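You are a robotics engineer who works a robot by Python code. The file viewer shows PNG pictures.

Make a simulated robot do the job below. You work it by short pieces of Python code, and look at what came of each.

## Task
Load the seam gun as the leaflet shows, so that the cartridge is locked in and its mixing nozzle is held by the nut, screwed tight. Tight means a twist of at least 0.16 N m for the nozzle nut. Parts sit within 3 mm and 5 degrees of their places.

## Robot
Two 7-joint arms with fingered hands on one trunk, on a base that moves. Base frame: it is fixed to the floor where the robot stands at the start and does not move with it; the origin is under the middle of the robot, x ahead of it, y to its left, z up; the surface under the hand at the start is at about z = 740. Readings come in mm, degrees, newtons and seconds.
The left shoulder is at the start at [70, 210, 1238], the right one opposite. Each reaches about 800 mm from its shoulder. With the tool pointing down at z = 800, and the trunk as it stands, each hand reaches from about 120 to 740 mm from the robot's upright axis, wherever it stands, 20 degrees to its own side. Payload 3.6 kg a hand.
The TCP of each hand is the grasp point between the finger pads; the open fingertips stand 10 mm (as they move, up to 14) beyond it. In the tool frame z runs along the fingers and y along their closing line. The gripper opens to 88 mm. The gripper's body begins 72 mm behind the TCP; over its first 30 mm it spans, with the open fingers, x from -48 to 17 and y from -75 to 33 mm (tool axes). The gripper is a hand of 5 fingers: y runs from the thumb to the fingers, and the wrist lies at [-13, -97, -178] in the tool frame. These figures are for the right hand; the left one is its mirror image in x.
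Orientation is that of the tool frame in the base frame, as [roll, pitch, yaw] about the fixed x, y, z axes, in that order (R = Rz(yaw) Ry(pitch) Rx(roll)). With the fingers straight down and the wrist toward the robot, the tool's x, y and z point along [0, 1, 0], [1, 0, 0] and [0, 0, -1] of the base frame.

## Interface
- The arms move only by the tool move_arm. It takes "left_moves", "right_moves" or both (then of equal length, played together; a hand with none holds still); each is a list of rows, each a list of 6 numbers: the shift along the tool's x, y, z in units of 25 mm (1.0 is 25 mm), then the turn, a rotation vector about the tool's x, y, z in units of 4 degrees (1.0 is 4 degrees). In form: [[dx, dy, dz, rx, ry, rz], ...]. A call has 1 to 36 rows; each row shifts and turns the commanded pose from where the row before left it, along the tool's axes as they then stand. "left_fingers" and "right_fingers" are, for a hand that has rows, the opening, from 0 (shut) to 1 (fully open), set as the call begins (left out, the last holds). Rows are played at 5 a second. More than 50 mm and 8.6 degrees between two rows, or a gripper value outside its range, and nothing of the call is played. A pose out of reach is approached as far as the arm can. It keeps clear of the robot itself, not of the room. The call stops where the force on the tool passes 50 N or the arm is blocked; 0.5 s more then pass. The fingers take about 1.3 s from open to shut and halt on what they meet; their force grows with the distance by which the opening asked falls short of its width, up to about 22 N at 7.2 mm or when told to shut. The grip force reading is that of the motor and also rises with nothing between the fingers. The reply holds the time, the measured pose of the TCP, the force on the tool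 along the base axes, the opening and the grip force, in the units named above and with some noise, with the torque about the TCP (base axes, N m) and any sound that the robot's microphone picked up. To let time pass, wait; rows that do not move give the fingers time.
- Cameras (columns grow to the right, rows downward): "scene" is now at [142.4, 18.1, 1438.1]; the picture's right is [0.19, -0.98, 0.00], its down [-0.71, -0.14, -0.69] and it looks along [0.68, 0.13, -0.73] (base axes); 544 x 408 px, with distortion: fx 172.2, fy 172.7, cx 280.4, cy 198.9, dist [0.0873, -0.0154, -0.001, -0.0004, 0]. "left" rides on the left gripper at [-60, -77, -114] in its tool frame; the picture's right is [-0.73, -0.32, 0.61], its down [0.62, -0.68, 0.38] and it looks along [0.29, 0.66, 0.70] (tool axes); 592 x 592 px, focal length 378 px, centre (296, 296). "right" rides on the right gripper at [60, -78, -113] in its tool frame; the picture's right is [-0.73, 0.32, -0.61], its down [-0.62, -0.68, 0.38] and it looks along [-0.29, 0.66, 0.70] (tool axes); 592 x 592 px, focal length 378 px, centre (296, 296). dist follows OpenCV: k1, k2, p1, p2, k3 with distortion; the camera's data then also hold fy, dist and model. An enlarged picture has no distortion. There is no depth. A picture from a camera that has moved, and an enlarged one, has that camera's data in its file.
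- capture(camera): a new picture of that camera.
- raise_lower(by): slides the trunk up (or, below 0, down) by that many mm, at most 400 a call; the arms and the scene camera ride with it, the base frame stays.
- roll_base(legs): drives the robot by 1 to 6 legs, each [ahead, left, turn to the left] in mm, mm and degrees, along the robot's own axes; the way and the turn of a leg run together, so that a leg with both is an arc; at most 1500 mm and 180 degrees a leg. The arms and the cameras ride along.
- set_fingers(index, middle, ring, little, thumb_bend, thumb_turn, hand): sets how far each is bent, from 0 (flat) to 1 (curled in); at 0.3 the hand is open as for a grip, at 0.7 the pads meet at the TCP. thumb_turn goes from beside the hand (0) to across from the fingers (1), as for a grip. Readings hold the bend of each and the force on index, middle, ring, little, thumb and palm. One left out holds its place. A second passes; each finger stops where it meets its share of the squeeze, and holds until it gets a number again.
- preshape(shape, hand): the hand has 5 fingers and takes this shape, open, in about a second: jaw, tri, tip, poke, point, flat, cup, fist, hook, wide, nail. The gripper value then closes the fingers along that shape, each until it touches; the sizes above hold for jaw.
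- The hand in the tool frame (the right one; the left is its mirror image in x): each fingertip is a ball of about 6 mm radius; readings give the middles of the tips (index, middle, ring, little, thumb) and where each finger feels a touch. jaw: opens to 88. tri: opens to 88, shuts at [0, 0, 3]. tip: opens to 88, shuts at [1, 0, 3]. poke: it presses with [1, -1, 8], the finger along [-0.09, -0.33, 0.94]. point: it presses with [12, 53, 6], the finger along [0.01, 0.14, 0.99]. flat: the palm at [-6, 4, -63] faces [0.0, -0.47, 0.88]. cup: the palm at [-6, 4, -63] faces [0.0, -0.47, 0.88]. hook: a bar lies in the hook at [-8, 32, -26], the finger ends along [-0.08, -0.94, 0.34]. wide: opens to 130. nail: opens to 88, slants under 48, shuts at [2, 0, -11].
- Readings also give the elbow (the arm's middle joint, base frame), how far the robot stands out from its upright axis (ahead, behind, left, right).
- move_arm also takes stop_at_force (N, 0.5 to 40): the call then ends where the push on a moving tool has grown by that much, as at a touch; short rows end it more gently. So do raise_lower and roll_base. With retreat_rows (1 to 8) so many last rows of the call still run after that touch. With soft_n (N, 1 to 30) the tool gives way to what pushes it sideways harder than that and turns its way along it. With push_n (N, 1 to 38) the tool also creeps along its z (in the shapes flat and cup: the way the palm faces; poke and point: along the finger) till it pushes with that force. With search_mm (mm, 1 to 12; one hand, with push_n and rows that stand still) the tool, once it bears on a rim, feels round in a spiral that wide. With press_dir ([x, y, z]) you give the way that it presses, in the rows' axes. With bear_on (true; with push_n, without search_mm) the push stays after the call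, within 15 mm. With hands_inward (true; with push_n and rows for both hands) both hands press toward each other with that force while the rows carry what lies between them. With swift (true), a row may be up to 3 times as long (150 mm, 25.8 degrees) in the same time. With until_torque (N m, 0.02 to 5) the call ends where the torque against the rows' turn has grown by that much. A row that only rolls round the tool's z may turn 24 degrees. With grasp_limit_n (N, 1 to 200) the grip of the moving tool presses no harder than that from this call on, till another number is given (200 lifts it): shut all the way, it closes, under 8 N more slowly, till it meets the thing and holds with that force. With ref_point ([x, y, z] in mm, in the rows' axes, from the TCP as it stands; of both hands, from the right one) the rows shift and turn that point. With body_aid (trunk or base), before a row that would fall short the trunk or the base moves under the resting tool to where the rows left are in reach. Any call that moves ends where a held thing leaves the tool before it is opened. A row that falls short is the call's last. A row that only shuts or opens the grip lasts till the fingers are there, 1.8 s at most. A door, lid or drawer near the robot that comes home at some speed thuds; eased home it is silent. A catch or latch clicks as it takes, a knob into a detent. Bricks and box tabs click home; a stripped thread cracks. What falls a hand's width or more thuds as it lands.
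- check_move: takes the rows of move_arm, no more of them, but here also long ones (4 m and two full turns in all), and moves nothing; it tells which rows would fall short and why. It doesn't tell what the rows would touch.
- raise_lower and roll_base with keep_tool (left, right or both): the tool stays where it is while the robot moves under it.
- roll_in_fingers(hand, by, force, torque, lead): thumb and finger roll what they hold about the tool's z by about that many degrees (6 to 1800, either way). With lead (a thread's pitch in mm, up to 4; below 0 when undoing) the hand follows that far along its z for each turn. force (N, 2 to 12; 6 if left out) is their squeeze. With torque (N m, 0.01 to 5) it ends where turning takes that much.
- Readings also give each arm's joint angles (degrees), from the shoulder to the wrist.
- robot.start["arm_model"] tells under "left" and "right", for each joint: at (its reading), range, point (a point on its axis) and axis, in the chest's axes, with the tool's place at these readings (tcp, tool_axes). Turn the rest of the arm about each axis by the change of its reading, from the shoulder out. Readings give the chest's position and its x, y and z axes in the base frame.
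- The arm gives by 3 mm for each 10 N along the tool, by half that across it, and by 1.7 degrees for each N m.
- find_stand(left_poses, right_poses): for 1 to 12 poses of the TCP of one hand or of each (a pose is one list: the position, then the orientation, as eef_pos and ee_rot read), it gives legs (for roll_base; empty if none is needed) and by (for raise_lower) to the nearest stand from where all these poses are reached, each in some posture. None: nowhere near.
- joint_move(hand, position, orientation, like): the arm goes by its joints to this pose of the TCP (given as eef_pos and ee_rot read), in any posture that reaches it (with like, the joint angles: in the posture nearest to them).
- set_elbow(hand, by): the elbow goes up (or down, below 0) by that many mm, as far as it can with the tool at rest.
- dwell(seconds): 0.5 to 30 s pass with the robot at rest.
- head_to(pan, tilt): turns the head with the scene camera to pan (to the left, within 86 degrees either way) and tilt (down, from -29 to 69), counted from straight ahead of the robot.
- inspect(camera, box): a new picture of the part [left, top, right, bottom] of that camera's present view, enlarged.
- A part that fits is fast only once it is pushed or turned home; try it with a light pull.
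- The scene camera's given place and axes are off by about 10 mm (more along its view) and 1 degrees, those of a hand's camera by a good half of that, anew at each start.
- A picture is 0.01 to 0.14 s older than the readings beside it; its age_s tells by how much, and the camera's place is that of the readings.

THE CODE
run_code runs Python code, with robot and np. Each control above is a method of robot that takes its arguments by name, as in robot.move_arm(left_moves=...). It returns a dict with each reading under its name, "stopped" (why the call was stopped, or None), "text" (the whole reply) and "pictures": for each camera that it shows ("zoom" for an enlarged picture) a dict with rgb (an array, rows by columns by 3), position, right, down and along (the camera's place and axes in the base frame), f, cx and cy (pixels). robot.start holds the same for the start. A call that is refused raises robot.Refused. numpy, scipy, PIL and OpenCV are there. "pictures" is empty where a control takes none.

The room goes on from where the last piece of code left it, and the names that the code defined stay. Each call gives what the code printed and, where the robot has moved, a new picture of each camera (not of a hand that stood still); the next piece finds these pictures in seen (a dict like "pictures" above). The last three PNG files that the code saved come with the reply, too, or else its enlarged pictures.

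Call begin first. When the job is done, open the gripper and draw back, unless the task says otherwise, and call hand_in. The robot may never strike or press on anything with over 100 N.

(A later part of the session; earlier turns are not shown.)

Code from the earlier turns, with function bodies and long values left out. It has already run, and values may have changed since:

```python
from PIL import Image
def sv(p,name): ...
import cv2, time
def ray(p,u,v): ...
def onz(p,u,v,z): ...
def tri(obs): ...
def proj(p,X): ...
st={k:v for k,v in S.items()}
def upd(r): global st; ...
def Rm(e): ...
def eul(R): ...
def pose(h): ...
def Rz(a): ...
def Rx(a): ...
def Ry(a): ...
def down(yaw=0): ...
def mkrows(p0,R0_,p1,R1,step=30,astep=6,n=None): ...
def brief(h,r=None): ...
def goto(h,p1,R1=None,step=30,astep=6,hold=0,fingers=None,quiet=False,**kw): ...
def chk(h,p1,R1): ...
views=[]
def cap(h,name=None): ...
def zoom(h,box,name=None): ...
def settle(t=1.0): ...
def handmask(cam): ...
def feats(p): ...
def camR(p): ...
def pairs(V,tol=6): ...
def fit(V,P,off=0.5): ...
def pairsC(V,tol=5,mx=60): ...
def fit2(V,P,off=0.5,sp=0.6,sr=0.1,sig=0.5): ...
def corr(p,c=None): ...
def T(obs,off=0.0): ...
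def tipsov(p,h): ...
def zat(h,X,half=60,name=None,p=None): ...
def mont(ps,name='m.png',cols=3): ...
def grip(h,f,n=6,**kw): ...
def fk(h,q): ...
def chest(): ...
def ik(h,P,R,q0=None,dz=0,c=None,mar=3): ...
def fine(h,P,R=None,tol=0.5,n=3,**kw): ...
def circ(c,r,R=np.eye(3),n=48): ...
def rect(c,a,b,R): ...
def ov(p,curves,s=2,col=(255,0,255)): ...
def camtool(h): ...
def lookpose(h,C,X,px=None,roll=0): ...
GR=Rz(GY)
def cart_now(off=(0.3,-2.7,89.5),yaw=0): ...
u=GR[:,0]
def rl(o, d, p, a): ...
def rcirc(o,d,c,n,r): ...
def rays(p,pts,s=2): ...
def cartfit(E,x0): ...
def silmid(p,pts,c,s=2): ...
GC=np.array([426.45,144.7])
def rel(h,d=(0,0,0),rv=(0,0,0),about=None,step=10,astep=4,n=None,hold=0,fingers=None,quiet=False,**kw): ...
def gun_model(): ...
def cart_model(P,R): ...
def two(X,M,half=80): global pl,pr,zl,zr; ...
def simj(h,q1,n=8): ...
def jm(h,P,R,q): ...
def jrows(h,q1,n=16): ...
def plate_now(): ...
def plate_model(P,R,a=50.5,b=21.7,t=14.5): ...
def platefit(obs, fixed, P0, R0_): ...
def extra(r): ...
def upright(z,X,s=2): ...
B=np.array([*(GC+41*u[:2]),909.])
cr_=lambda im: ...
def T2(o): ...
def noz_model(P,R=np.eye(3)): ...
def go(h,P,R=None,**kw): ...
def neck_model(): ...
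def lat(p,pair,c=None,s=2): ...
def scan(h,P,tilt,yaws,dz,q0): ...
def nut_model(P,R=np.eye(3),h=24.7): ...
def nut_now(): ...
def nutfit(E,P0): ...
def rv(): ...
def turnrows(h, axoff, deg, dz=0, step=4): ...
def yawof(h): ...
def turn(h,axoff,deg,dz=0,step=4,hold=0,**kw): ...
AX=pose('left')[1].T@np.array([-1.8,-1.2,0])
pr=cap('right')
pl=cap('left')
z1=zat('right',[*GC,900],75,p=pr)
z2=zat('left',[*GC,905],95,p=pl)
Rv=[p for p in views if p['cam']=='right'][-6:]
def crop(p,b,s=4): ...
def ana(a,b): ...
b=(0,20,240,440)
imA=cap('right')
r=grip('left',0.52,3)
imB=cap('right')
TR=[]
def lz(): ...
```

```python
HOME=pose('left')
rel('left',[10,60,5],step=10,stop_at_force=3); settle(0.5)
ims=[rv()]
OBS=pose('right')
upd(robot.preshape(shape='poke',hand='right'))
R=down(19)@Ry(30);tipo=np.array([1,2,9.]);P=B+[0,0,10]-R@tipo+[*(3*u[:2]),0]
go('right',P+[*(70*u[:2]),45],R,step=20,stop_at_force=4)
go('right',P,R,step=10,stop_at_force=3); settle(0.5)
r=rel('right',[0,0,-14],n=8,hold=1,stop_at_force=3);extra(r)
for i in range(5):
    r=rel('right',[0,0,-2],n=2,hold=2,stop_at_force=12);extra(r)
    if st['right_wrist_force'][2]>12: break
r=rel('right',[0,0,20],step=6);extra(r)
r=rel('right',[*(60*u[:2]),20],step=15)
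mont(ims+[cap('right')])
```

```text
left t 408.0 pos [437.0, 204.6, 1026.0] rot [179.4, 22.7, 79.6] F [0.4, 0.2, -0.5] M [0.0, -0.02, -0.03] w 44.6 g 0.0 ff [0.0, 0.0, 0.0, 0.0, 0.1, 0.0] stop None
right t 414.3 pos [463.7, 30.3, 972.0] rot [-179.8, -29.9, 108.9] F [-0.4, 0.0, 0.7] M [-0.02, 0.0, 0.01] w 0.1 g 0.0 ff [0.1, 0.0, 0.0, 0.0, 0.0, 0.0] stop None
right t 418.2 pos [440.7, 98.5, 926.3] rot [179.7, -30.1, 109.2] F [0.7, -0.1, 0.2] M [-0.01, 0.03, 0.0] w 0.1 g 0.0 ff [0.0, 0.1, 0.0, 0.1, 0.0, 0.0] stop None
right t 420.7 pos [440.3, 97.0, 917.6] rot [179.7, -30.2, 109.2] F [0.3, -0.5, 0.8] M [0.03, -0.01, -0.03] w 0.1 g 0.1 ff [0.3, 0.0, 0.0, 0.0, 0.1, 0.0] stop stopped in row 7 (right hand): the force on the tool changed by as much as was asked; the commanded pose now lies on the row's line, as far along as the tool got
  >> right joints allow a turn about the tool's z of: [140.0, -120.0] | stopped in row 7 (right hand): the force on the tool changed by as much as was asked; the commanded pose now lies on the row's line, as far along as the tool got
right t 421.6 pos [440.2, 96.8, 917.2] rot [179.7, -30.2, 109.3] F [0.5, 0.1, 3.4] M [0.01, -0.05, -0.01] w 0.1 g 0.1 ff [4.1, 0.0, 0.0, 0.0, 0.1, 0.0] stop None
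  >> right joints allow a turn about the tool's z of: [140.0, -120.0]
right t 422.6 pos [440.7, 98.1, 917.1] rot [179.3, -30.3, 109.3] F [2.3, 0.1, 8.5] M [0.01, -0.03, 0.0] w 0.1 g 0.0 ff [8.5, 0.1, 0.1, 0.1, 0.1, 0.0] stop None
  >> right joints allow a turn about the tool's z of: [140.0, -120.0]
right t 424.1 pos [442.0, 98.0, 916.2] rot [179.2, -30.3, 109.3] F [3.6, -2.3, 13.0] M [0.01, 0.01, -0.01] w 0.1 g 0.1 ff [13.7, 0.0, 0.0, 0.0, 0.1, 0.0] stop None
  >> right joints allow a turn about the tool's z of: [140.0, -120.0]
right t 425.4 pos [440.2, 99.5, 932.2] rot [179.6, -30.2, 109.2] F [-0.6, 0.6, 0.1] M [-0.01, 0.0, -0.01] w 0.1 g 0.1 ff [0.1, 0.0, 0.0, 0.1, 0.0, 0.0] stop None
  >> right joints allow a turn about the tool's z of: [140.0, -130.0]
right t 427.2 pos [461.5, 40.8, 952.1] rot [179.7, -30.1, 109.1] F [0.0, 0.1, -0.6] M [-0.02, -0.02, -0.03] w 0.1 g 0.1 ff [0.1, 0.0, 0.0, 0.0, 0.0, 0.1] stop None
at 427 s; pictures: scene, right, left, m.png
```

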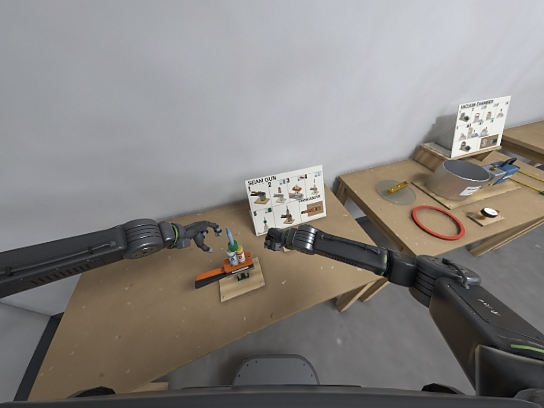

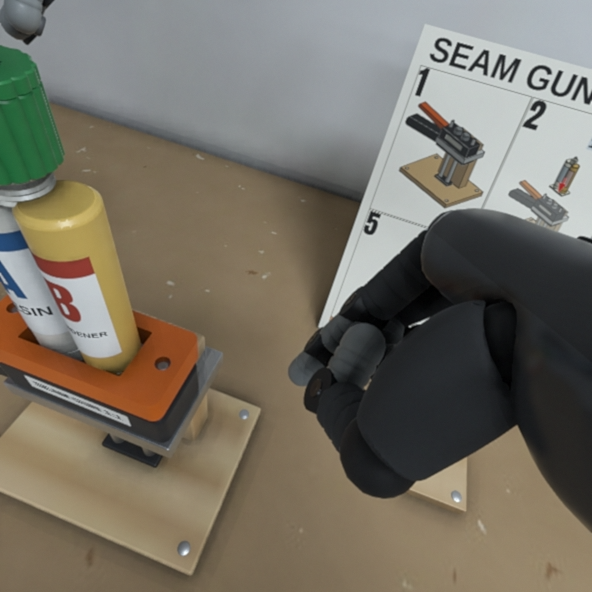

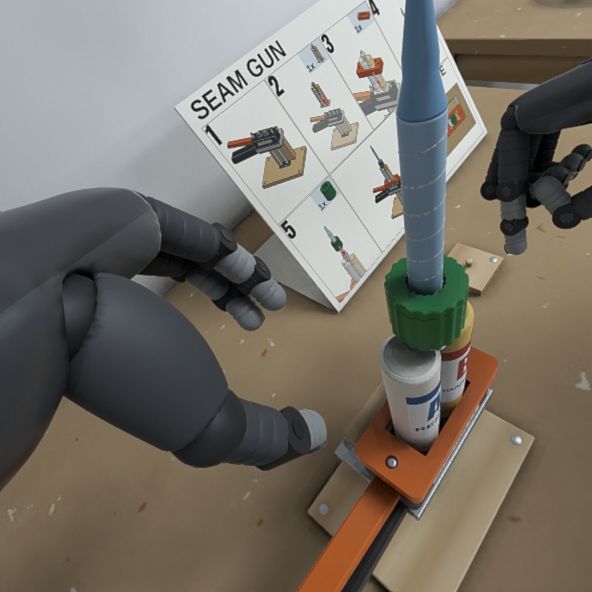

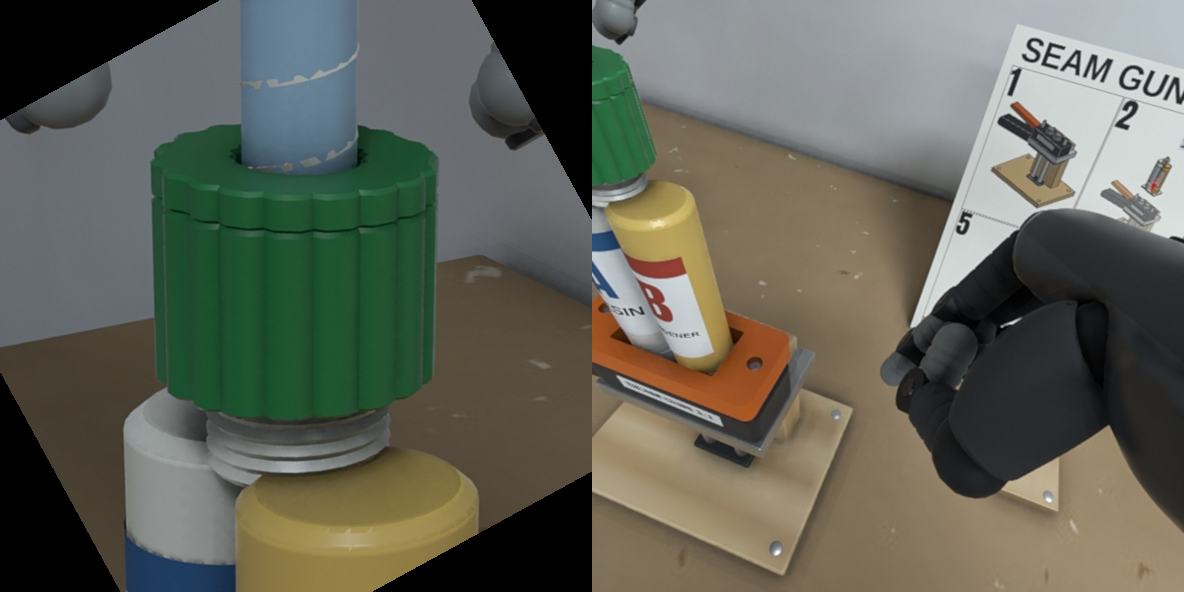

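```python
upd(robot.preshape(shape='tri',hand='right'))
Rp2=down(19)@Ry(28);Pp=np.array([*(GC+38*u[:2]),902.5])-Rp2@np.array([0,-1,3.])
go('right',Pp+[*(45*u[:2]),25],Rp2,fingers=0.72,step=15)
go('right',Pp,Rp2,step=6,stop_at_force=3); settle(0.5)
r=grip('right',0.0,7,grasp_limit_n=5); brief('right');extra(r)
r=grip('right',0.0,4,grasp_limit_n=10); brief('right');extra(r);print(r.get('right_touch'))
zA=zat('left',[*GC,905],80)
```

```text
right t 429.6 pos [452.3, 64.6, 930.2] rot [180.0, -28.1, 109.1] F [0.4, -0.2, 0.0] M [0.01, 0.0, -0.02] w 63.1 g 0.1 ff [0.1, 0.0, 0.1, 0.1, 0.0, 0.0] stop None
right t 432.2 pos [442.0, 110.0, 904.5] rot [-179.9, -28.1, 108.5] F [-0.2, -0.3, 0.3] M [-0.01, -0.03, 0.03] w 63.8 g 0.1 ff [0.0, 0.1, 0.0, 0.1, 0.0, 0.1] stop None
right t 435.5 pos [441.9, 110.1, 904.4] rot [-179.9, -28.1, 108.5] F [-0.3, -0.6, 1.0] M [0.0, 0.03, 0.02] w 38.7 g 5.3 ff [2.4, 2.5, 0.0, 0.1, 4.9, 0.0] stop None
  >> right joints allow a turn about the tool's z of: [130.0, -120.0]
right t 436.4 pos [442.0, 110.1, 904.5] rot [-179.9, -28.1, 108.5] F [-0.2, 0.3, -0.7] M [0.03, 0.04, 0.0] w 35.7 g 10.1 ff [5.1, 5.1, 0.0, 0.0, 10.0, 0.0] stop None
  >> right joints allow a turn about the tool's z of: [130.0, -120.0]
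[[7.2, 19.3, 3.7], [-6.9, 19.1, 3.1], None, None, [0.9, -24.9, 2.6]]
at 436 s; pictures: scene, right, 658_zoom.png
```

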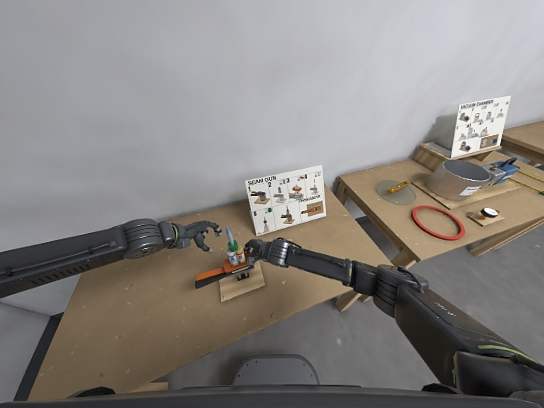

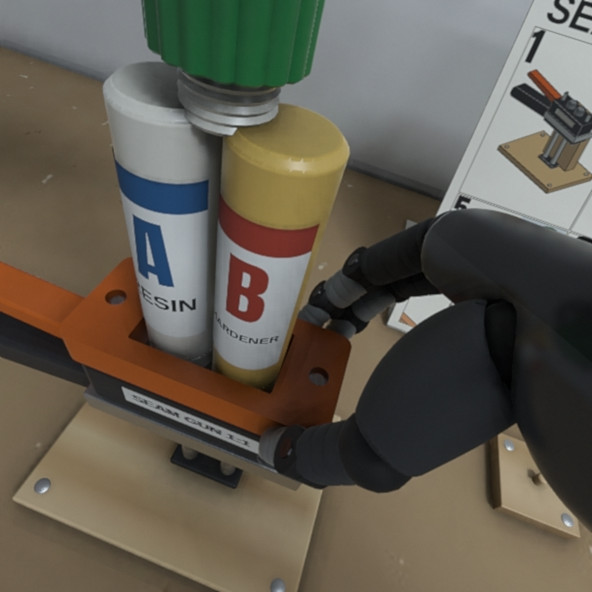

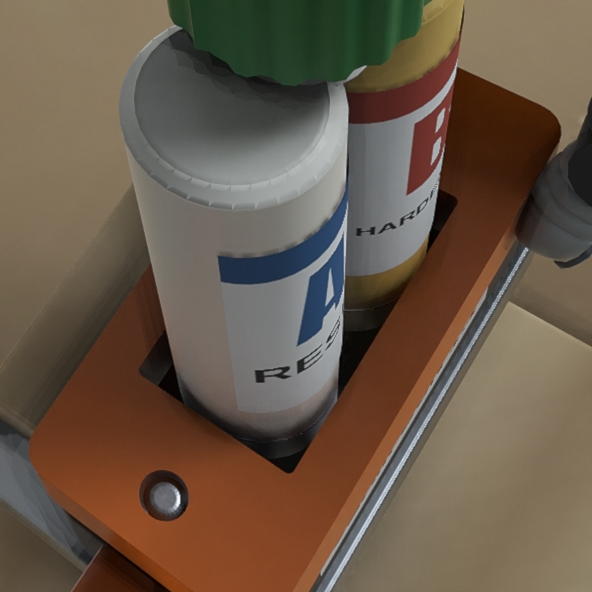

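```python
bx=[int(v) for v in np.r_[proj(corr(cap('left')),[*GC,905])-80,proj(corr(cap('left')),[*GC,905])+80]]
zA=zoom('left',bx);n=0
for i in range(5):
    r=rel('right',[0,0,0.6],n=1,hold=4); n+=1
    if 'heard' in r['text']: extra(r)
    if st['right_wrist_force'][2]<-2.7: break
zB=zoom('left',bx)
r=rel('right',[0,0,-0.6*n],n=2,hold=3);extra(r)
mont([zA,zB,ana(zA['rgb'],zB['rgb'])])
```

```text
right t 437.5 pos [442.1, 110.1, 905.0] rot [-179.9, -28.1, 108.5] F [0.2, 0.0, -0.2] M [0.0, -0.01, 0.0] w 35.7 g 10.4 ff [5.0, 5.1, 0.0, 0.1, 10.0, 0.1] stop None
right t 438.6 pos [441.7, 109.5, 904.8] rot [-179.9, -28.1, 108.5] F [-0.2, 0.3, -0.7] M [0.03, 0.01, 0.0] w 35.7 g 9.9 ff [5.0, 5.2, 0.0, 0.1, 10.0, 0.0] stop None
right t 439.7 pos [441.8, 109.3, 906.5] rot [-179.9, -28.1, 108.5] F [0.1, 0.0, 0.3] M [0.02, 0.01, -0.01] w 35.7 g 9.8 ff [5.0, 5.1, 0.1, 0.0, 10.0, 0.1] stop None
right t 440.8 pos [440.8, 108.9, 905.5] rot [-179.9, -28.1, 108.5] F [-0.2, 0.2, -0.8] M [-0.01, -0.02, -0.01] w 35.6 g 9.9 ff [5.4, 5.7, 0.0, 0.1, 9.8, 0.0] stop None
right t 441.9 pos [440.8, 108.9, 905.5] rot [-179.9, -28.1, 108.5] F [1.7, -0.2, -1.0] M [-0.03, -0.02, -0.04] w 35.6 g 10.1 ff [5.5, 5.8, 0.0, 0.0, 9.9, 0.1] stop None
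right t 443.0 pos [441.2, 109.2, 904.5] rot [-180.0, -28.1, 108.5] F [0.0, -0.5, 0.8] M [-0.02, -0.08, 0.0] w 35.6 g 10.0 ff [5.1, 5.3, 0.0, 0.1, 10.1, 0.0] stop None
  >> right joints allow a turn about the tool's z of: [130.0, -120.0]
at 443 s; pictures: scene, m.png
```

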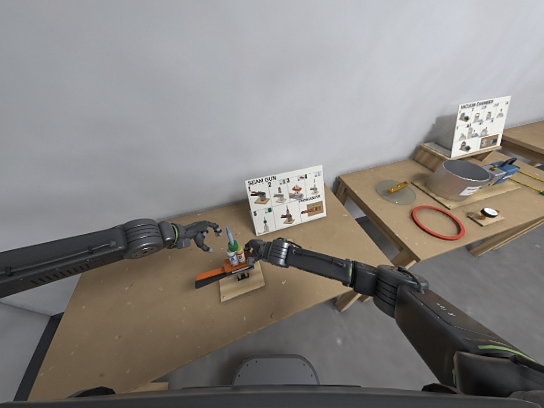

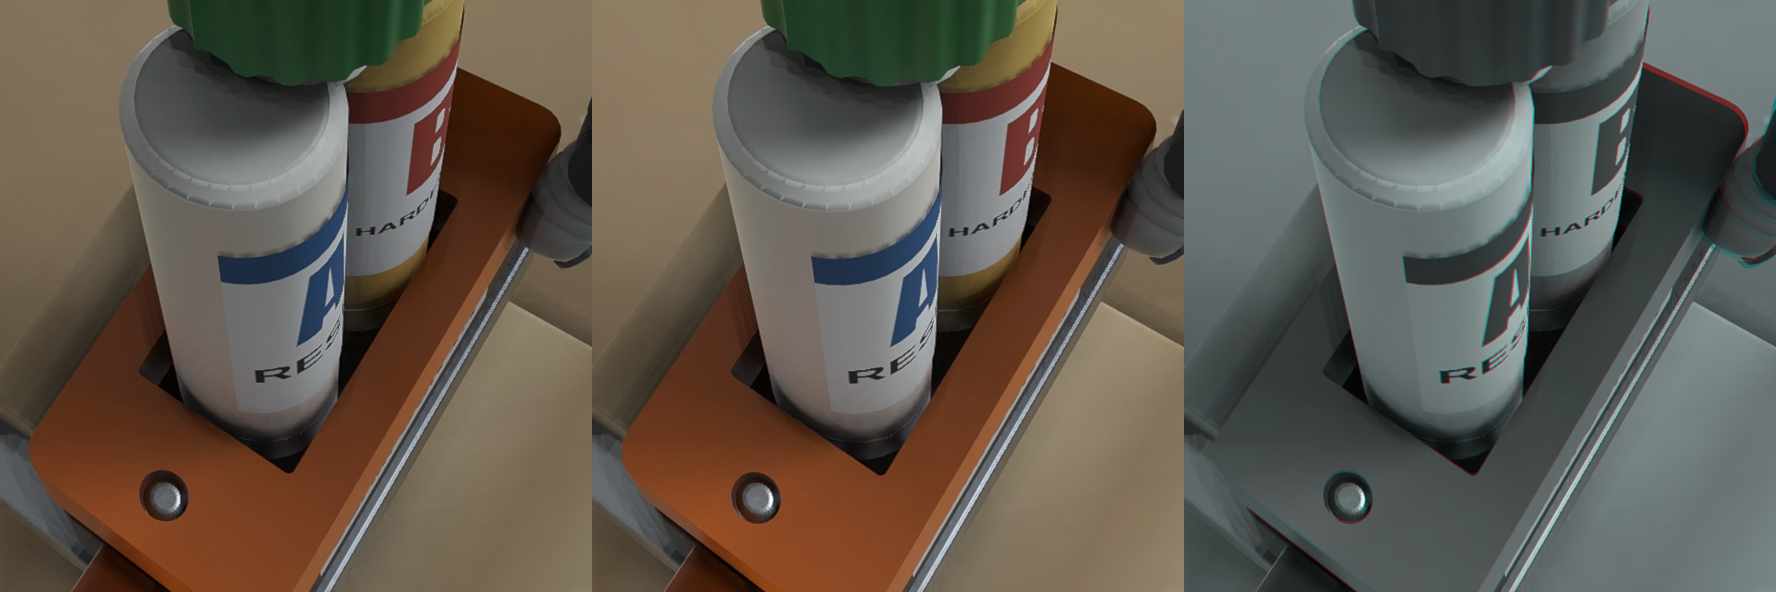

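```python
ims=[];n=0
for i in range(5):
    r=rel('right',[0,0,1.8],n=2,hold=4); n+=1
    if 'heard' in r['text']: extra(r)
    ims.append(ana(zA['rgb'],zoom('left',bx)['rgb']))
    if st['right_wrist_force'][2]<-2.8: break
mont(ims)
```

```text
right t 444.3 pos [442.7, 110.3, 906.3] rot [-179.9, -28.0, 108.5] F [0.7, 0.3, -0.8] M [0.01, -0.01, 0.0] w 35.6 g 9.8 ff [5.0, 5.3, 0.0, 0.0, 10.1, 0.1] stop None
right t 445.6 pos [442.6, 109.9, 908.7] rot [-179.9, -28.0, 108.5] F [1.6, 0.3, -0.2] M [-0.01, -0.03, -0.05] w 35.6 g 9.8 ff [5.0, 5.2, 0.0, 0.0, 9.9, 0.0] stop None
right t 446.9 pos [442.1, 111.6, 908.7] rot [-179.9, -28.0, 108.5] F [0.0, -1.0, -1.9] M [-0.02, 0.0, -0.05] w 35.6 g 10.4 ff [5.0, 5.3, 0.0, 0.1, 10.0, 0.0] stop None
right t 448.2 pos [444.0, 109.9, 908.6] rot [-179.9, -28.0, 108.5] F [0.8, -1.3, -5.1] M [-0.02, -0.01, -0.03] w 35.6 g 9.7 ff [4.9, 5.0, 0.1, 0.1, 9.8, 0.0] stop None
at 448 s; pictures: scene, right, m.png
```

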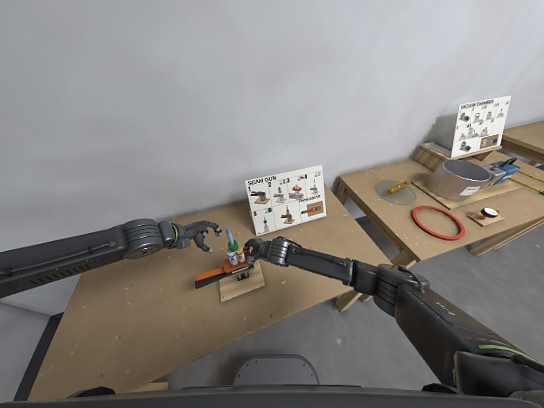

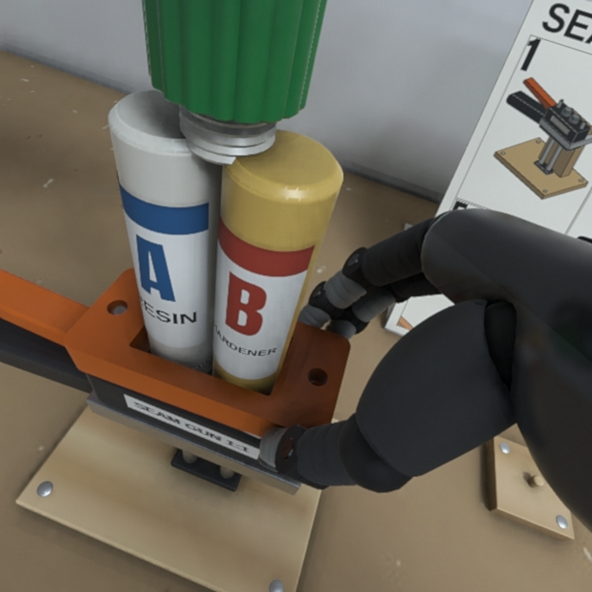

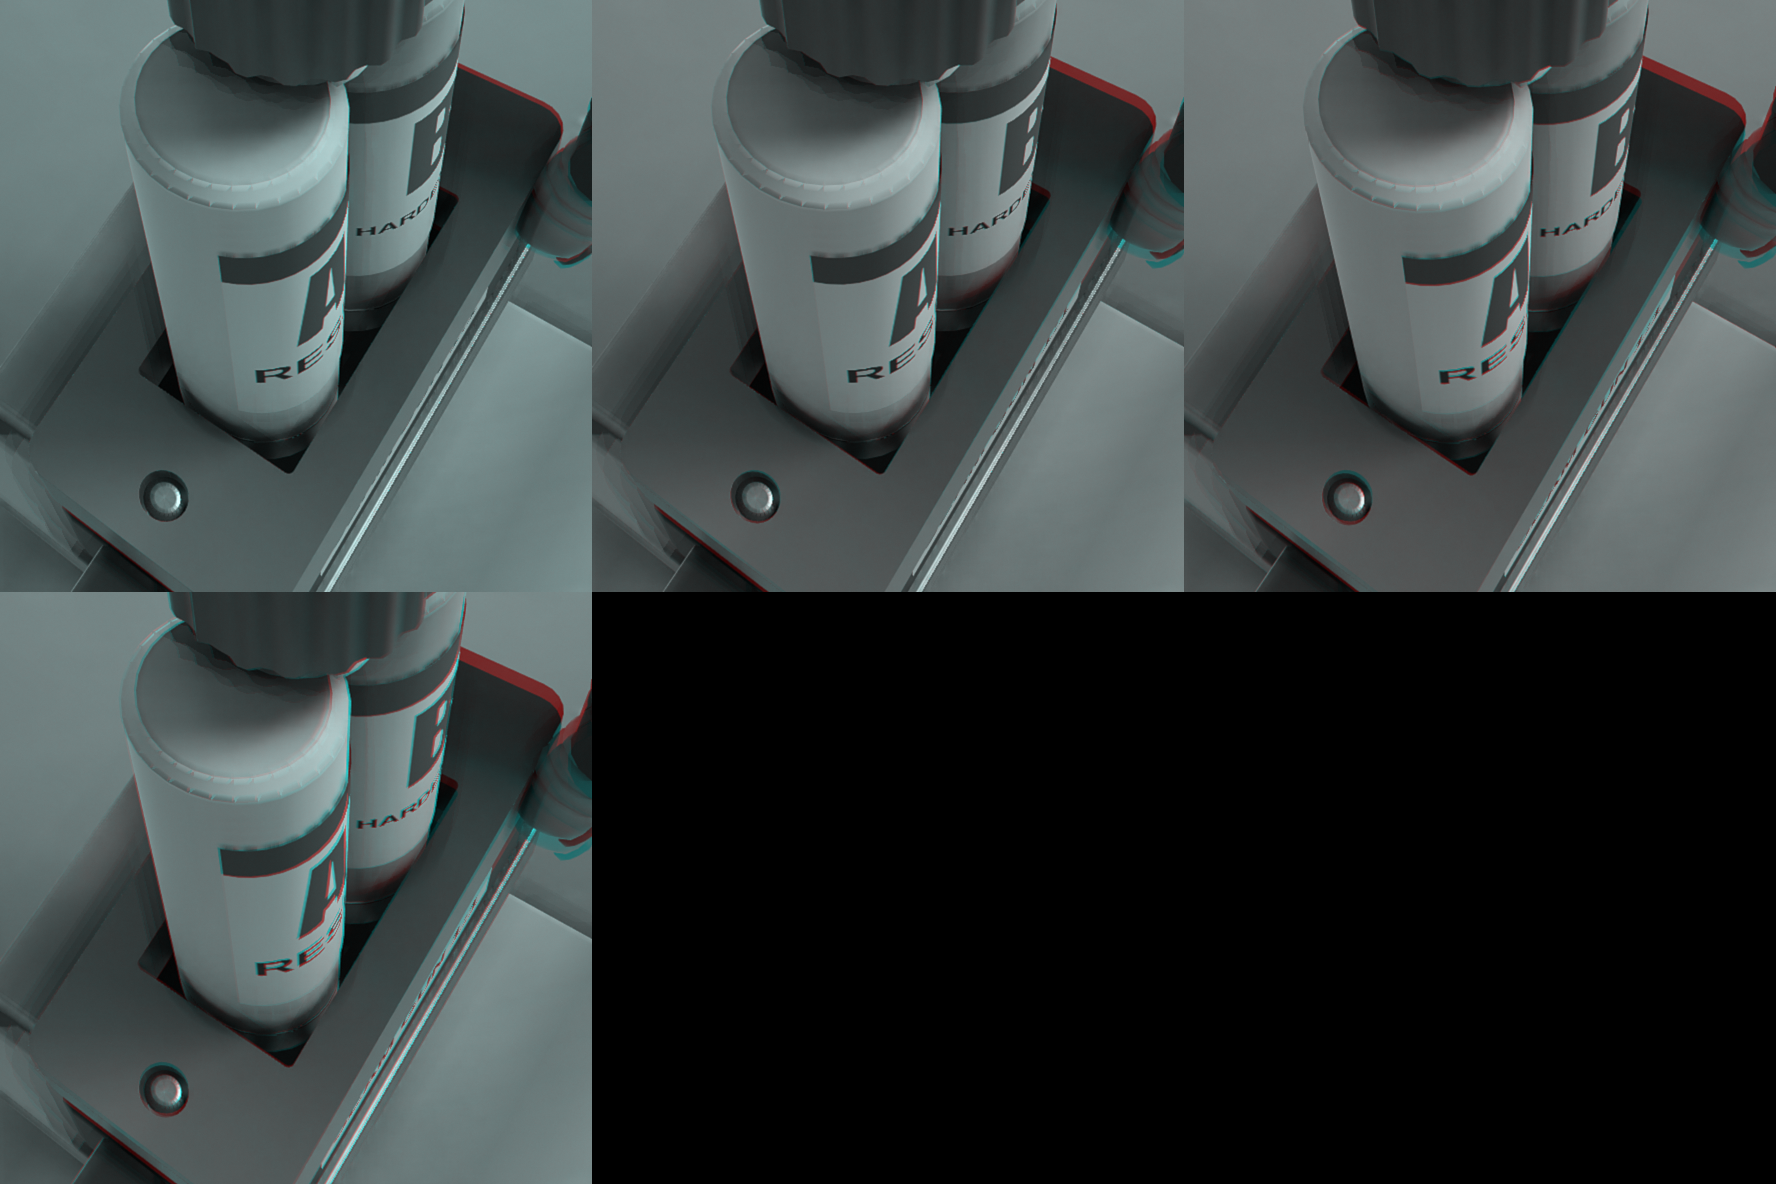

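```python
ims=[]
for i in range(8):
    r=rel('right',[0,0,-1.8],n=2,hold=3,stop_at_force=8)
    if 'heard' in r['text']: extra(r)
    if i>=2: ims.append(ana(zA['rgb'],zoom('left',bx)['rgb']))
    if st['right_wrist_force'][2]>6 or 'snap' in r['text']: break
mont(ims)
```

```text
right t 449.4 pos [442.8, 109.3, 908.9] rot [-179.9, -28.0, 108.6] F [0.0, 0.4, -2.8] M [-0.05, -0.01, 0.01] w 35.6 g 10.1 ff [5.5, 4.8, 0.0, 0.1, 10.6, 0.0] stop None
right t 450.6 pos [441.1, 108.9, 908.4] rot [-179.9, -28.0, 108.6] F [0.8, 0.6, -0.1] M [-0.02, -0.03, 0.0] w 36.1 g 9.9 ff [5.9, 5.3, 0.1, 0.0, 10.5, 0.1] stop None
right t 451.8 pos [442.5, 109.6, 905.7] rot [-179.9, -28.0, 108.6] F [1.1, 0.2, 0.1] M [-0.02, 0.02, -0.04] w 36.2 g 9.9 ff [5.9, 5.3, 0.1, 0.0, 10.5, 0.0] stop None
right t 453.0 pos [442.9, 108.8, 904.0] rot [-179.8, -28.1, 108.6] F [0.6, 0.1, -0.1] M [0.02, 0.0, 0.0] w 36.2 g 10.0 ff [5.9, 4.9, 0.1, 0.0, 10.5, 0.1] stop None
right t 454.2 pos [443.2, 109.1, 903.7] rot [-180.0, -28.1, 108.7] F [0.5, 1.7, 5.0] M [0.01, 0.0, 0.04] w 37.0 g 10.0 ff [6.0, 5.1, 0.1, 0.0, 10.2, 0.0] stop None
  >> right joints allow a turn about the tool's z of: [130.0, -120.0] | heard: snap
at 454 s; pictures: scene, right, m.png
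```

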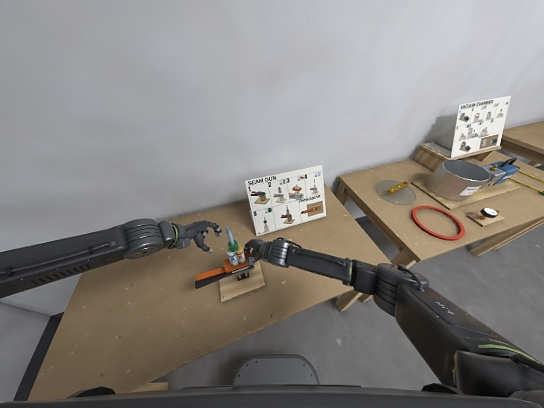

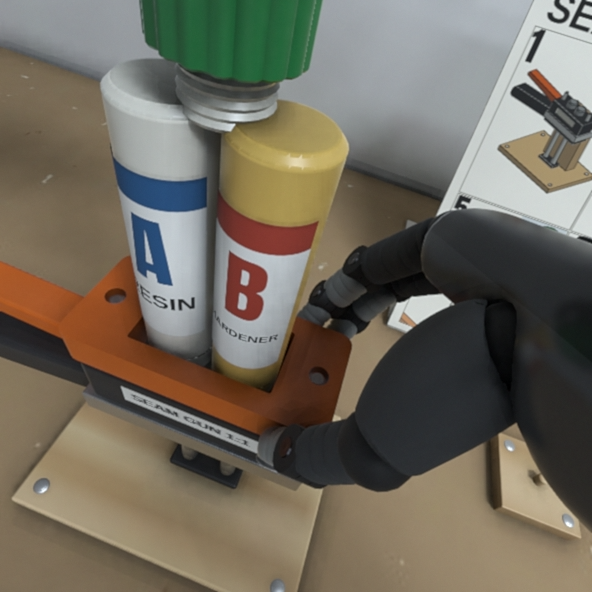

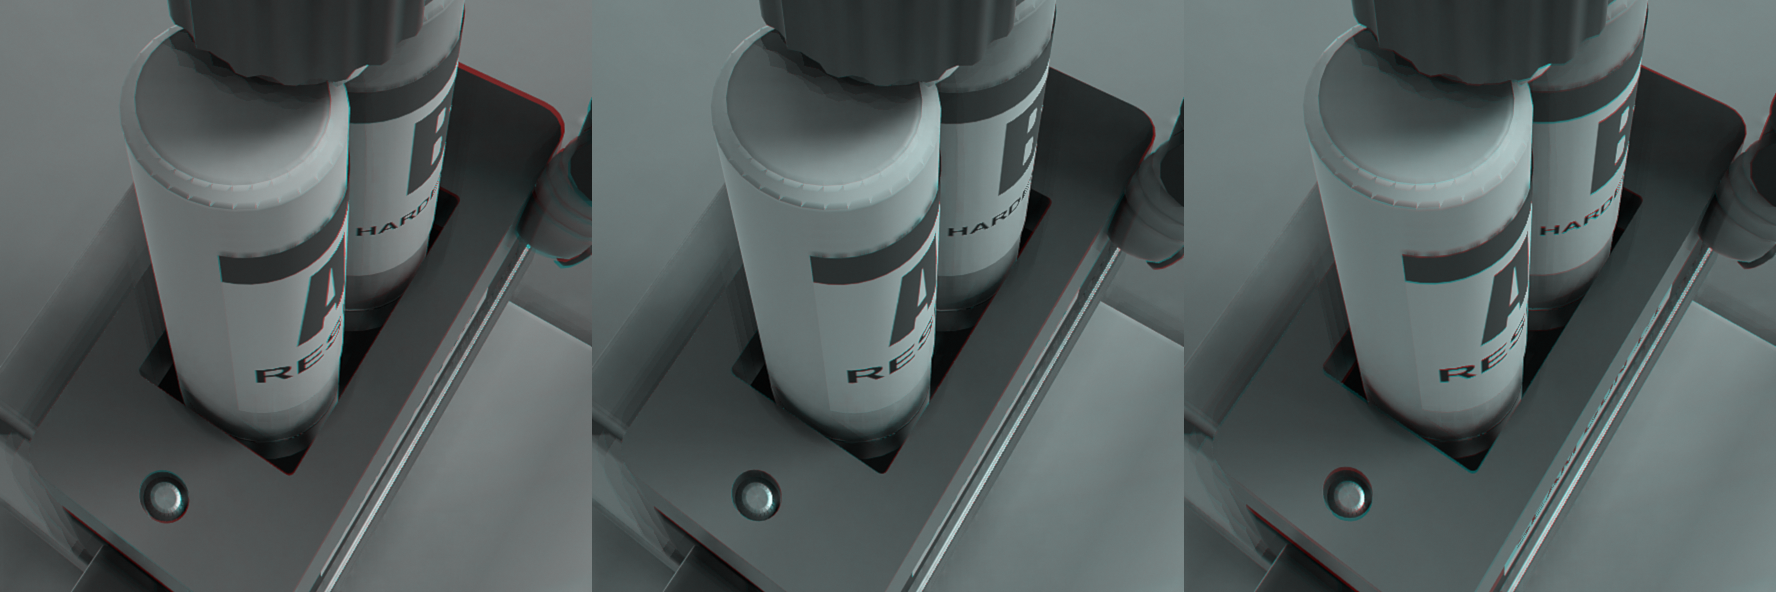

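```python
def upd(r):
    global st
    for k,v in r.items():
        if k not in('pictures',): st[k]=v
    for l in r.get('text','').split('\n'):
        if l.startswith('heard'): print('   !!!',l,'at',r.get('time_s'))
    return r
zS=zoom('left',bx);n=0
for i in range(6):
    r=rel('right',[0,0,0.8],n=1,hold=4); n+=1
    if st['right_wrist_force'][2]<-1.7: break
zB=zoom('left',bx)
r=rel('right',[0,0,-1.2],n=1,hold=3)
mont([ana(zS['rgb'],zB['rgb'])])
r=grip('right',0.56,4);r=grip('right',0.75,3);brief('right')
rel('right',[*(30*u[:2]),15],step=6,stop_at_force=4)
rel('right',[*(40*u[:2]),25],step=15)
for tilt in (60,75,90):
  for yaw in (19,35,50):
    R=down(yaw)@Ry(tilt);P=np.array([*(GC+13.45*u[:2]),957])
    print(tilt,yaw,chk('right',P,R)[:100].split('\n')[0],np.round(ik('right',P,R)[0]))
```

```text
right t 455.3 pos [443.2, 109.1, 903.7] rot [-180.0, -28.1, 108.7] F [0.8, -0.3, 3.5] M [0.03, 0.0, 0.0] w 36.9 g 9.4 ff [6.0, 4.6, 0.0, 0.1, 10.1, 0.0] stop None
right t 456.4 pos [443.2, 109.0, 904.1] rot [-179.8, -28.1, 108.6] F [0.6, 0.4, 3.2] M [0.01, -0.01, -0.01] w 36.5 g 9.9 ff [5.7, 4.5, 0.0, 0.0, 10.1, 0.0] stop None
right t 457.5 pos [442.7, 109.0, 904.5] rot [-180.0, -28.0, 108.6] F [2.8, 0.6, 0.8] M [0.0, 0.0, 0.0] w 36.3 g 9.7 ff [6.2, 5.3, 0.0, 0.0, 9.6, 0.0] stop None
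right t 458.6 pos [441.1, 109.9, 903.9] rot [-180.0, -28.0, 108.6] F [0.5, 0.3, 0.1] M [-0.03, -0.06, -0.02] w 36.3 g 9.9 ff [5.8, 4.8, 0.0, 0.1, 9.8, 0.0] stop None
right t 459.7 pos [441.2, 110.3, 904.4] rot [-180.0, -28.0, 108.6] F [0.3, 0.3, -3.1] M [-0.03, -0.01, -0.02] w 36.8 g 10.5 ff [5.2, 5.1, 0.1, 0.0, 9.8, 0.1] stop None
right t 460.6 pos [441.2, 110.3, 904.2] rot [-180.0, -28.0, 108.6] F [-0.1, -0.1, -1.7] M [0.0, 0.01, 0.01] w 36.7 g 10.1 ff [5.2, 5.0, 0.1, 0.0, 10.1, 0.0] stop None
right t 463.5 pos [442.0, 110.4, 905.1] rot [-180.0, -28.0, 108.6] F [0.1, -0.1, 0.5] M [-0.01, -0.01, 0.0] w 68.0 g 0.0 ff [0.1, 0.1, 0.0, 0.0, 0.1, 0.0] stop None
right t 465.3 pos [450.5, 82.7, 920.7] rot [-180.0, -28.0, 108.6] F [-0.5, 0.9, 0.4] M [-0.06, -0.02, 0.01] w 68.0 g 0.0 ff [0.1, 0.0, 0.1, 0.1, 0.1, 0.1] stop None
right t 466.6 pos [465.1, 44.0, 946.0] rot [-180.0, -28.0, 108.7] F [-0.6, 0.5, 0.7] M [-0.01, 0.01, -0.04] w 68.0 g 0.0 ff [0.0, 0.0, 0.0, 0.0, 0.0, 0.0] stop None
60 19 every row is in reach [ 42.  23. -83.  89.  46. -11.  71.]
60 35 every row is in reach [ 35.  16. -64.  77.  97. -35.   4.]
60 50 every row is in reach [ 41.   9. -64.  62. 109. -52. -15.]
75 19 every row is in reach [ 22.  15. -56.  80. 106. -23.  -3.]
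75 35 every row is in reach [ 30.  11. -56.  66. 117. -43. -15.]
75 50 every row is in reach [ 37.   1. -50.  45. 113. -66. -23.]
90 19 every row is in reach [ 41.  17. -92.  68.  30.  31. 106.]
90 35 every row is in reach [  51.    9. -105.   51.   21.   49.  125.]
90 50 every row is in reach [ 47.  -8. -80.  14. 161. -78. -38.]
at 467 s; pictures: scene, right, m.png
```

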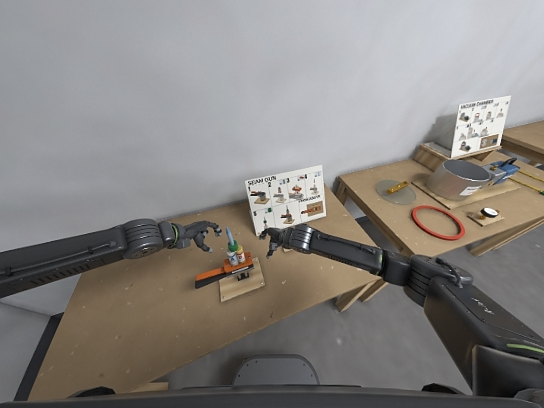

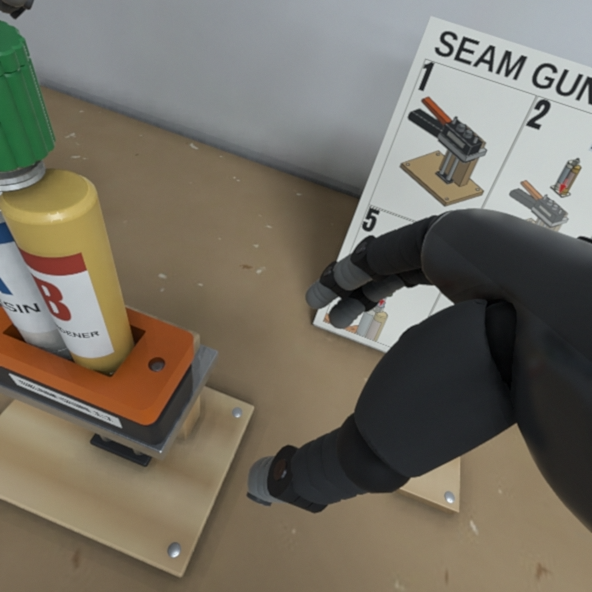

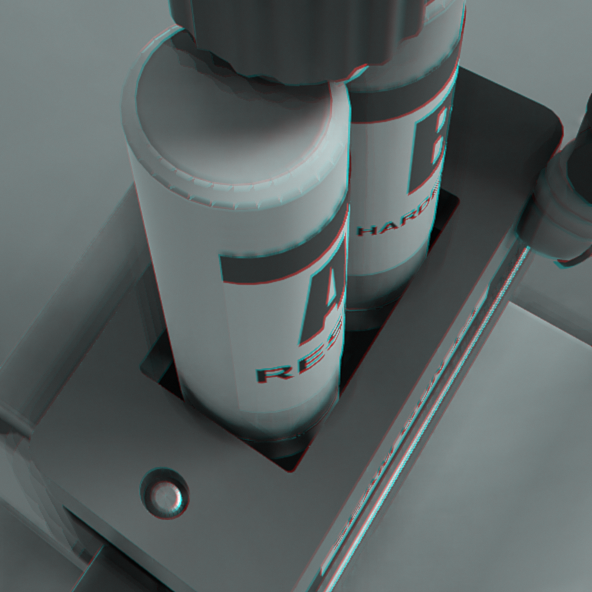

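```python
Rh=down(19)@Ry(75);Ph=np.array([*(GC+13.45*u[:2]),960])-Rh@np.array([0,-1.5,3.])
go('right',Ph+[*(75*u[:2]),15],Rh,fingers=0.55,step=15,astep=4,stop_at_force=4)
go('right',Ph+[*(25*u[:2]),0],Rh,step=10,stop_at_force=3)
go('right',Ph,Rh,step=5,stop_at_force=2); settle(); brief('right'); print(st['right_joint angles'],st['right_elbow'])
p0,R0_=pose('right');tips=[circ(p0+R0_@t,6.5) for t in np.array(st['right_fingertips'])[[0,1,4]]]
pl=cap('left');zl=zat('left',[*GC,955],90,p=pl)
Image.fromarray(ov(zl,tips+[circ([*(GC+13.45*u[:2]),960],13)],1)).save('l.png')
```

```text
right t 469.5 pos [457.6, 58.5, 975.0] rot [-179.0, -74.8, 108.0] F [0.7, 0.3, -0.7] M [0.03, -0.01, 0.01] w 48.0 g 0.0 ff [0.0, 0.0, 0.0, 0.0, 0.0, 0.0] stop None
right t 472.0 pos [440.6, 105.7, 961.1] rot [179.4, -75.0, 109.6] F [0.1, 0.1, 0.0] M [-0.04, 0.02, -0.01] w 48.0 g 0.0 ff [0.0, 0.0, 0.1, 0.0, 0.0, 0.0] stop None
right t 473.7 pos [431.4, 130.8, 959.1] rot [179.4, -74.9, 109.6] F [0.6, -0.2, -0.4] M [0.02, 0.03, 0.0] w 48.0 g 0.1 ff [0.0, 0.0, 0.0, 0.1, 0.1, 0.1] stop None
right t 474.7 pos [431.3, 130.8, 959.2] rot [179.8, -75.0, 109.2] F [0.9, 1.3, -0.2] M [0.03, 0.02, 0.01] w 48.0 g 0.1 ff [0.0, 0.1, 0.0, 0.1, 0.0, 0.1] stop None
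[59.2, 19.5, -113.6, 81.1, 75.8, 23.6, 68.1] [320.4, -285.3, 1168.7]
at 475 s; pictures: scene, right, l.png
```

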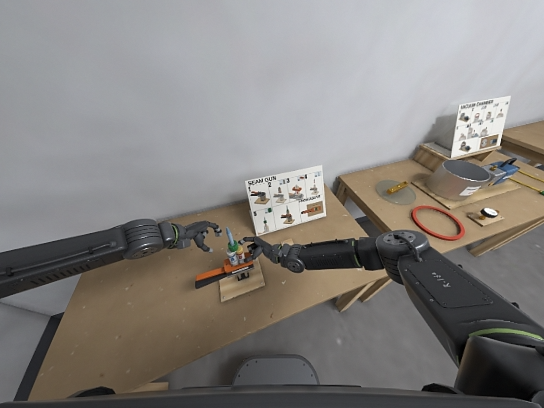

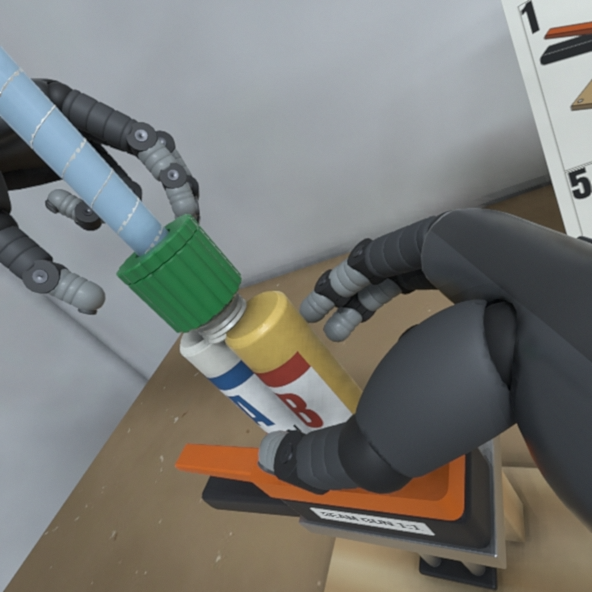

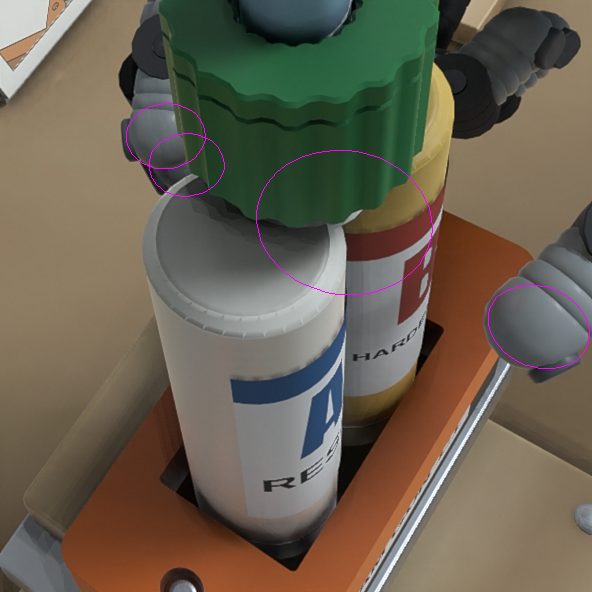

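```python
bx2=[330,150,520,340+100]
z0=zoom('left',[330,200,530,400]);ims=[]
r=grip('right',0.36,4);brief('right')
for lim in (3,7,12):
    r=grip('right',0.0,6,grasp_limit_n=lim); brief('right'); print(r.get('right_touch'))
    ims.append(ana(z0['rgb'],zoom('left',[330,200,530,400])['rgb']))
mont(ims)
```

```text
right t 476.2 pos [431.3, 130.8, 959.2] rot [179.8, -75.0, 109.2] F [0.0, -0.6, 0.6] M [0.02, 0.03, 0.0] w 31.8 g 0.1 ff [0.0, 0.0, 0.1, 0.0, 0.0, 0.1] stop None
right t 478.7 pos [431.3, 130.6, 959.3] rot [179.4, -74.9, 109.6] F [1.4, 1.3, -0.2] M [-0.01, 0.0, -0.04] w 20.8 g 2.8 ff [1.6, 2.9, 0.0, 0.1, 2.4, 0.0] stop None
[[7.3, 11.6, 3.0], [-8.0, 11.1, 2.8], None, None, [0.2, -15.5, 1.8]]
right t 479.9 pos [431.0, 130.6, 959.2] rot [179.1, -75.0, 109.8] F [1.0, 2.4, 0.3] M [0.01, -0.01, -0.04] w 20.3 g 6.9 ff [2.9, 4.7, 0.1, 0.0, 6.3, 0.1] stop None
[[6.6, 11.1, 3.6], [-8.4, 11.4, 2.6], None, None, [0.4, -14.4, 0.5]]
right t 481.2 pos [431.0, 130.9, 959.2] rot [179.1, -74.9, 109.9] F [0.8, 2.4, -0.1] M [0.02, 0.01, -0.02] w 19.9 g 11.3 ff [5.4, 6.9, 0.0, 0.0, 10.3, 0.0] stop None
[[7.1, 11.8, 1.8], [-8.5, 11.8, 2.9], None, None, [-0.4, -13.9, -0.3]]
at 481 s; pictures: scene, right, m.png
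```

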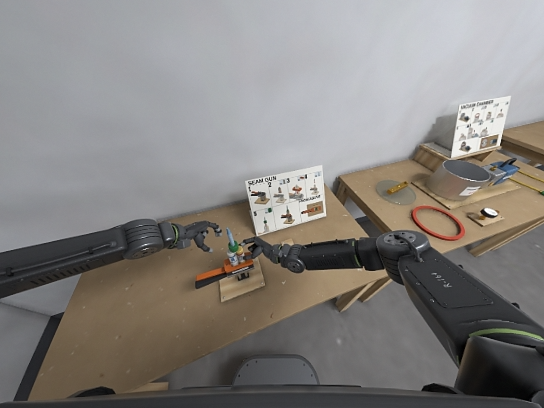

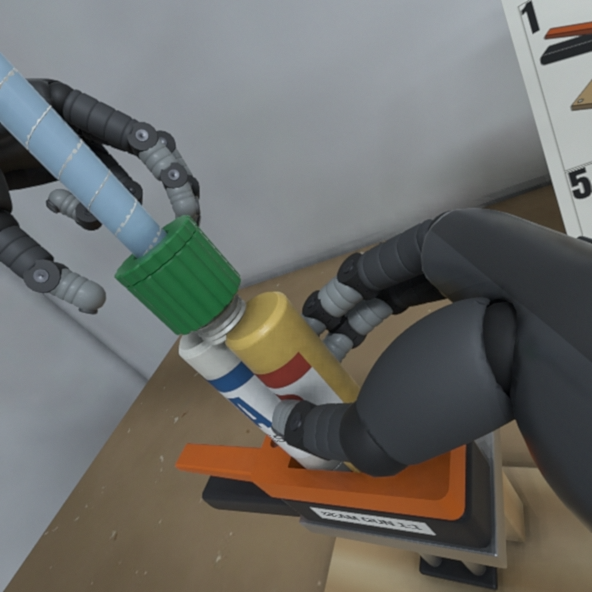

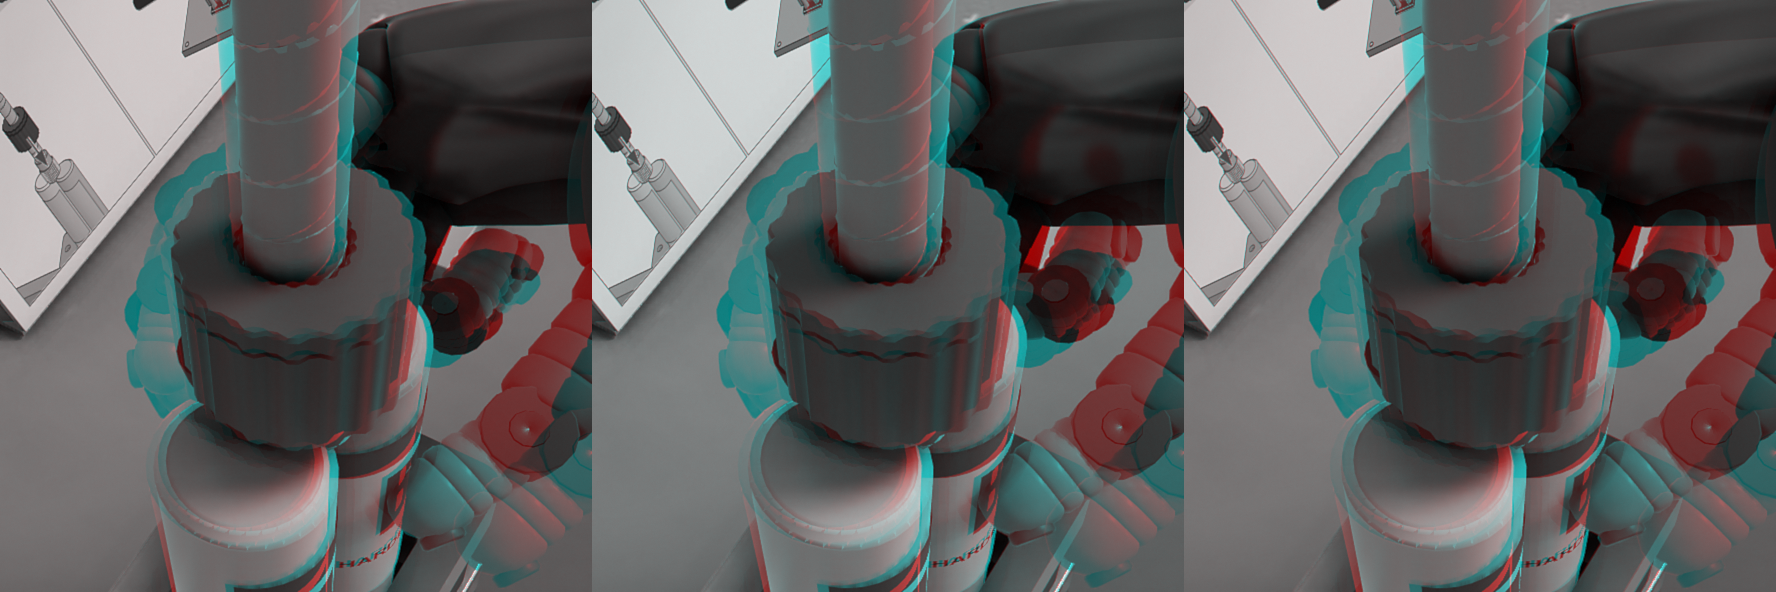

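```python
def shift(a,b,box):
    g=lambda z:cv2.cvtColor(z['rgb'],cv2.COLOR_RGB2GRAY).astype(np.float32)
    x0,y0,x1,y1=box;m=25
    t=g(a)[y0:y1,x0:x1];I=g(b)[y0-m:y1+m,x0-m:x1+m]
    res=cv2.matchTemplate(I,t,cv2.TM_CCOEFF_NORMED);_,s,_,loc=cv2.minMaxLoc(res);return np.array(loc)-m,round(s,2)
def FM(h,t=2):
    settle(t);return np.array(st[h+'_wrist_force']),np.array(st[h+'_moment'])
print(FM('right'),shift(z0,zoom('left',[330,200,530,400]),(200,200,400,400)))
for d_ in ([0.5,0.9,0],[0,0,-1.5]):
    rel('right',d_,n=2,quiet=True)
    print(FM('right'),shift(z0,zoom('left',[330,200,530,400]),(200,200,400,400)))
```

```text
(array([ 1.6,  3.1, -0.1]), array([ 0.03, -0.05, -0.04])) (array([16,  2]), 0.96)
(array([-0.3,  1.5, -0.1]), array([-0.01, -0.01, -0.01])) (array([12,  0]), 0.97)
(array([0.8, 0.8, 1.7]), array([ 0.04, -0.05,  0.  ])) (array([ 3, -1]), 0.99)
at 488 s; pictures: scene, 731_zoom.png, 734_zoom.png, 737_zoom.png
```

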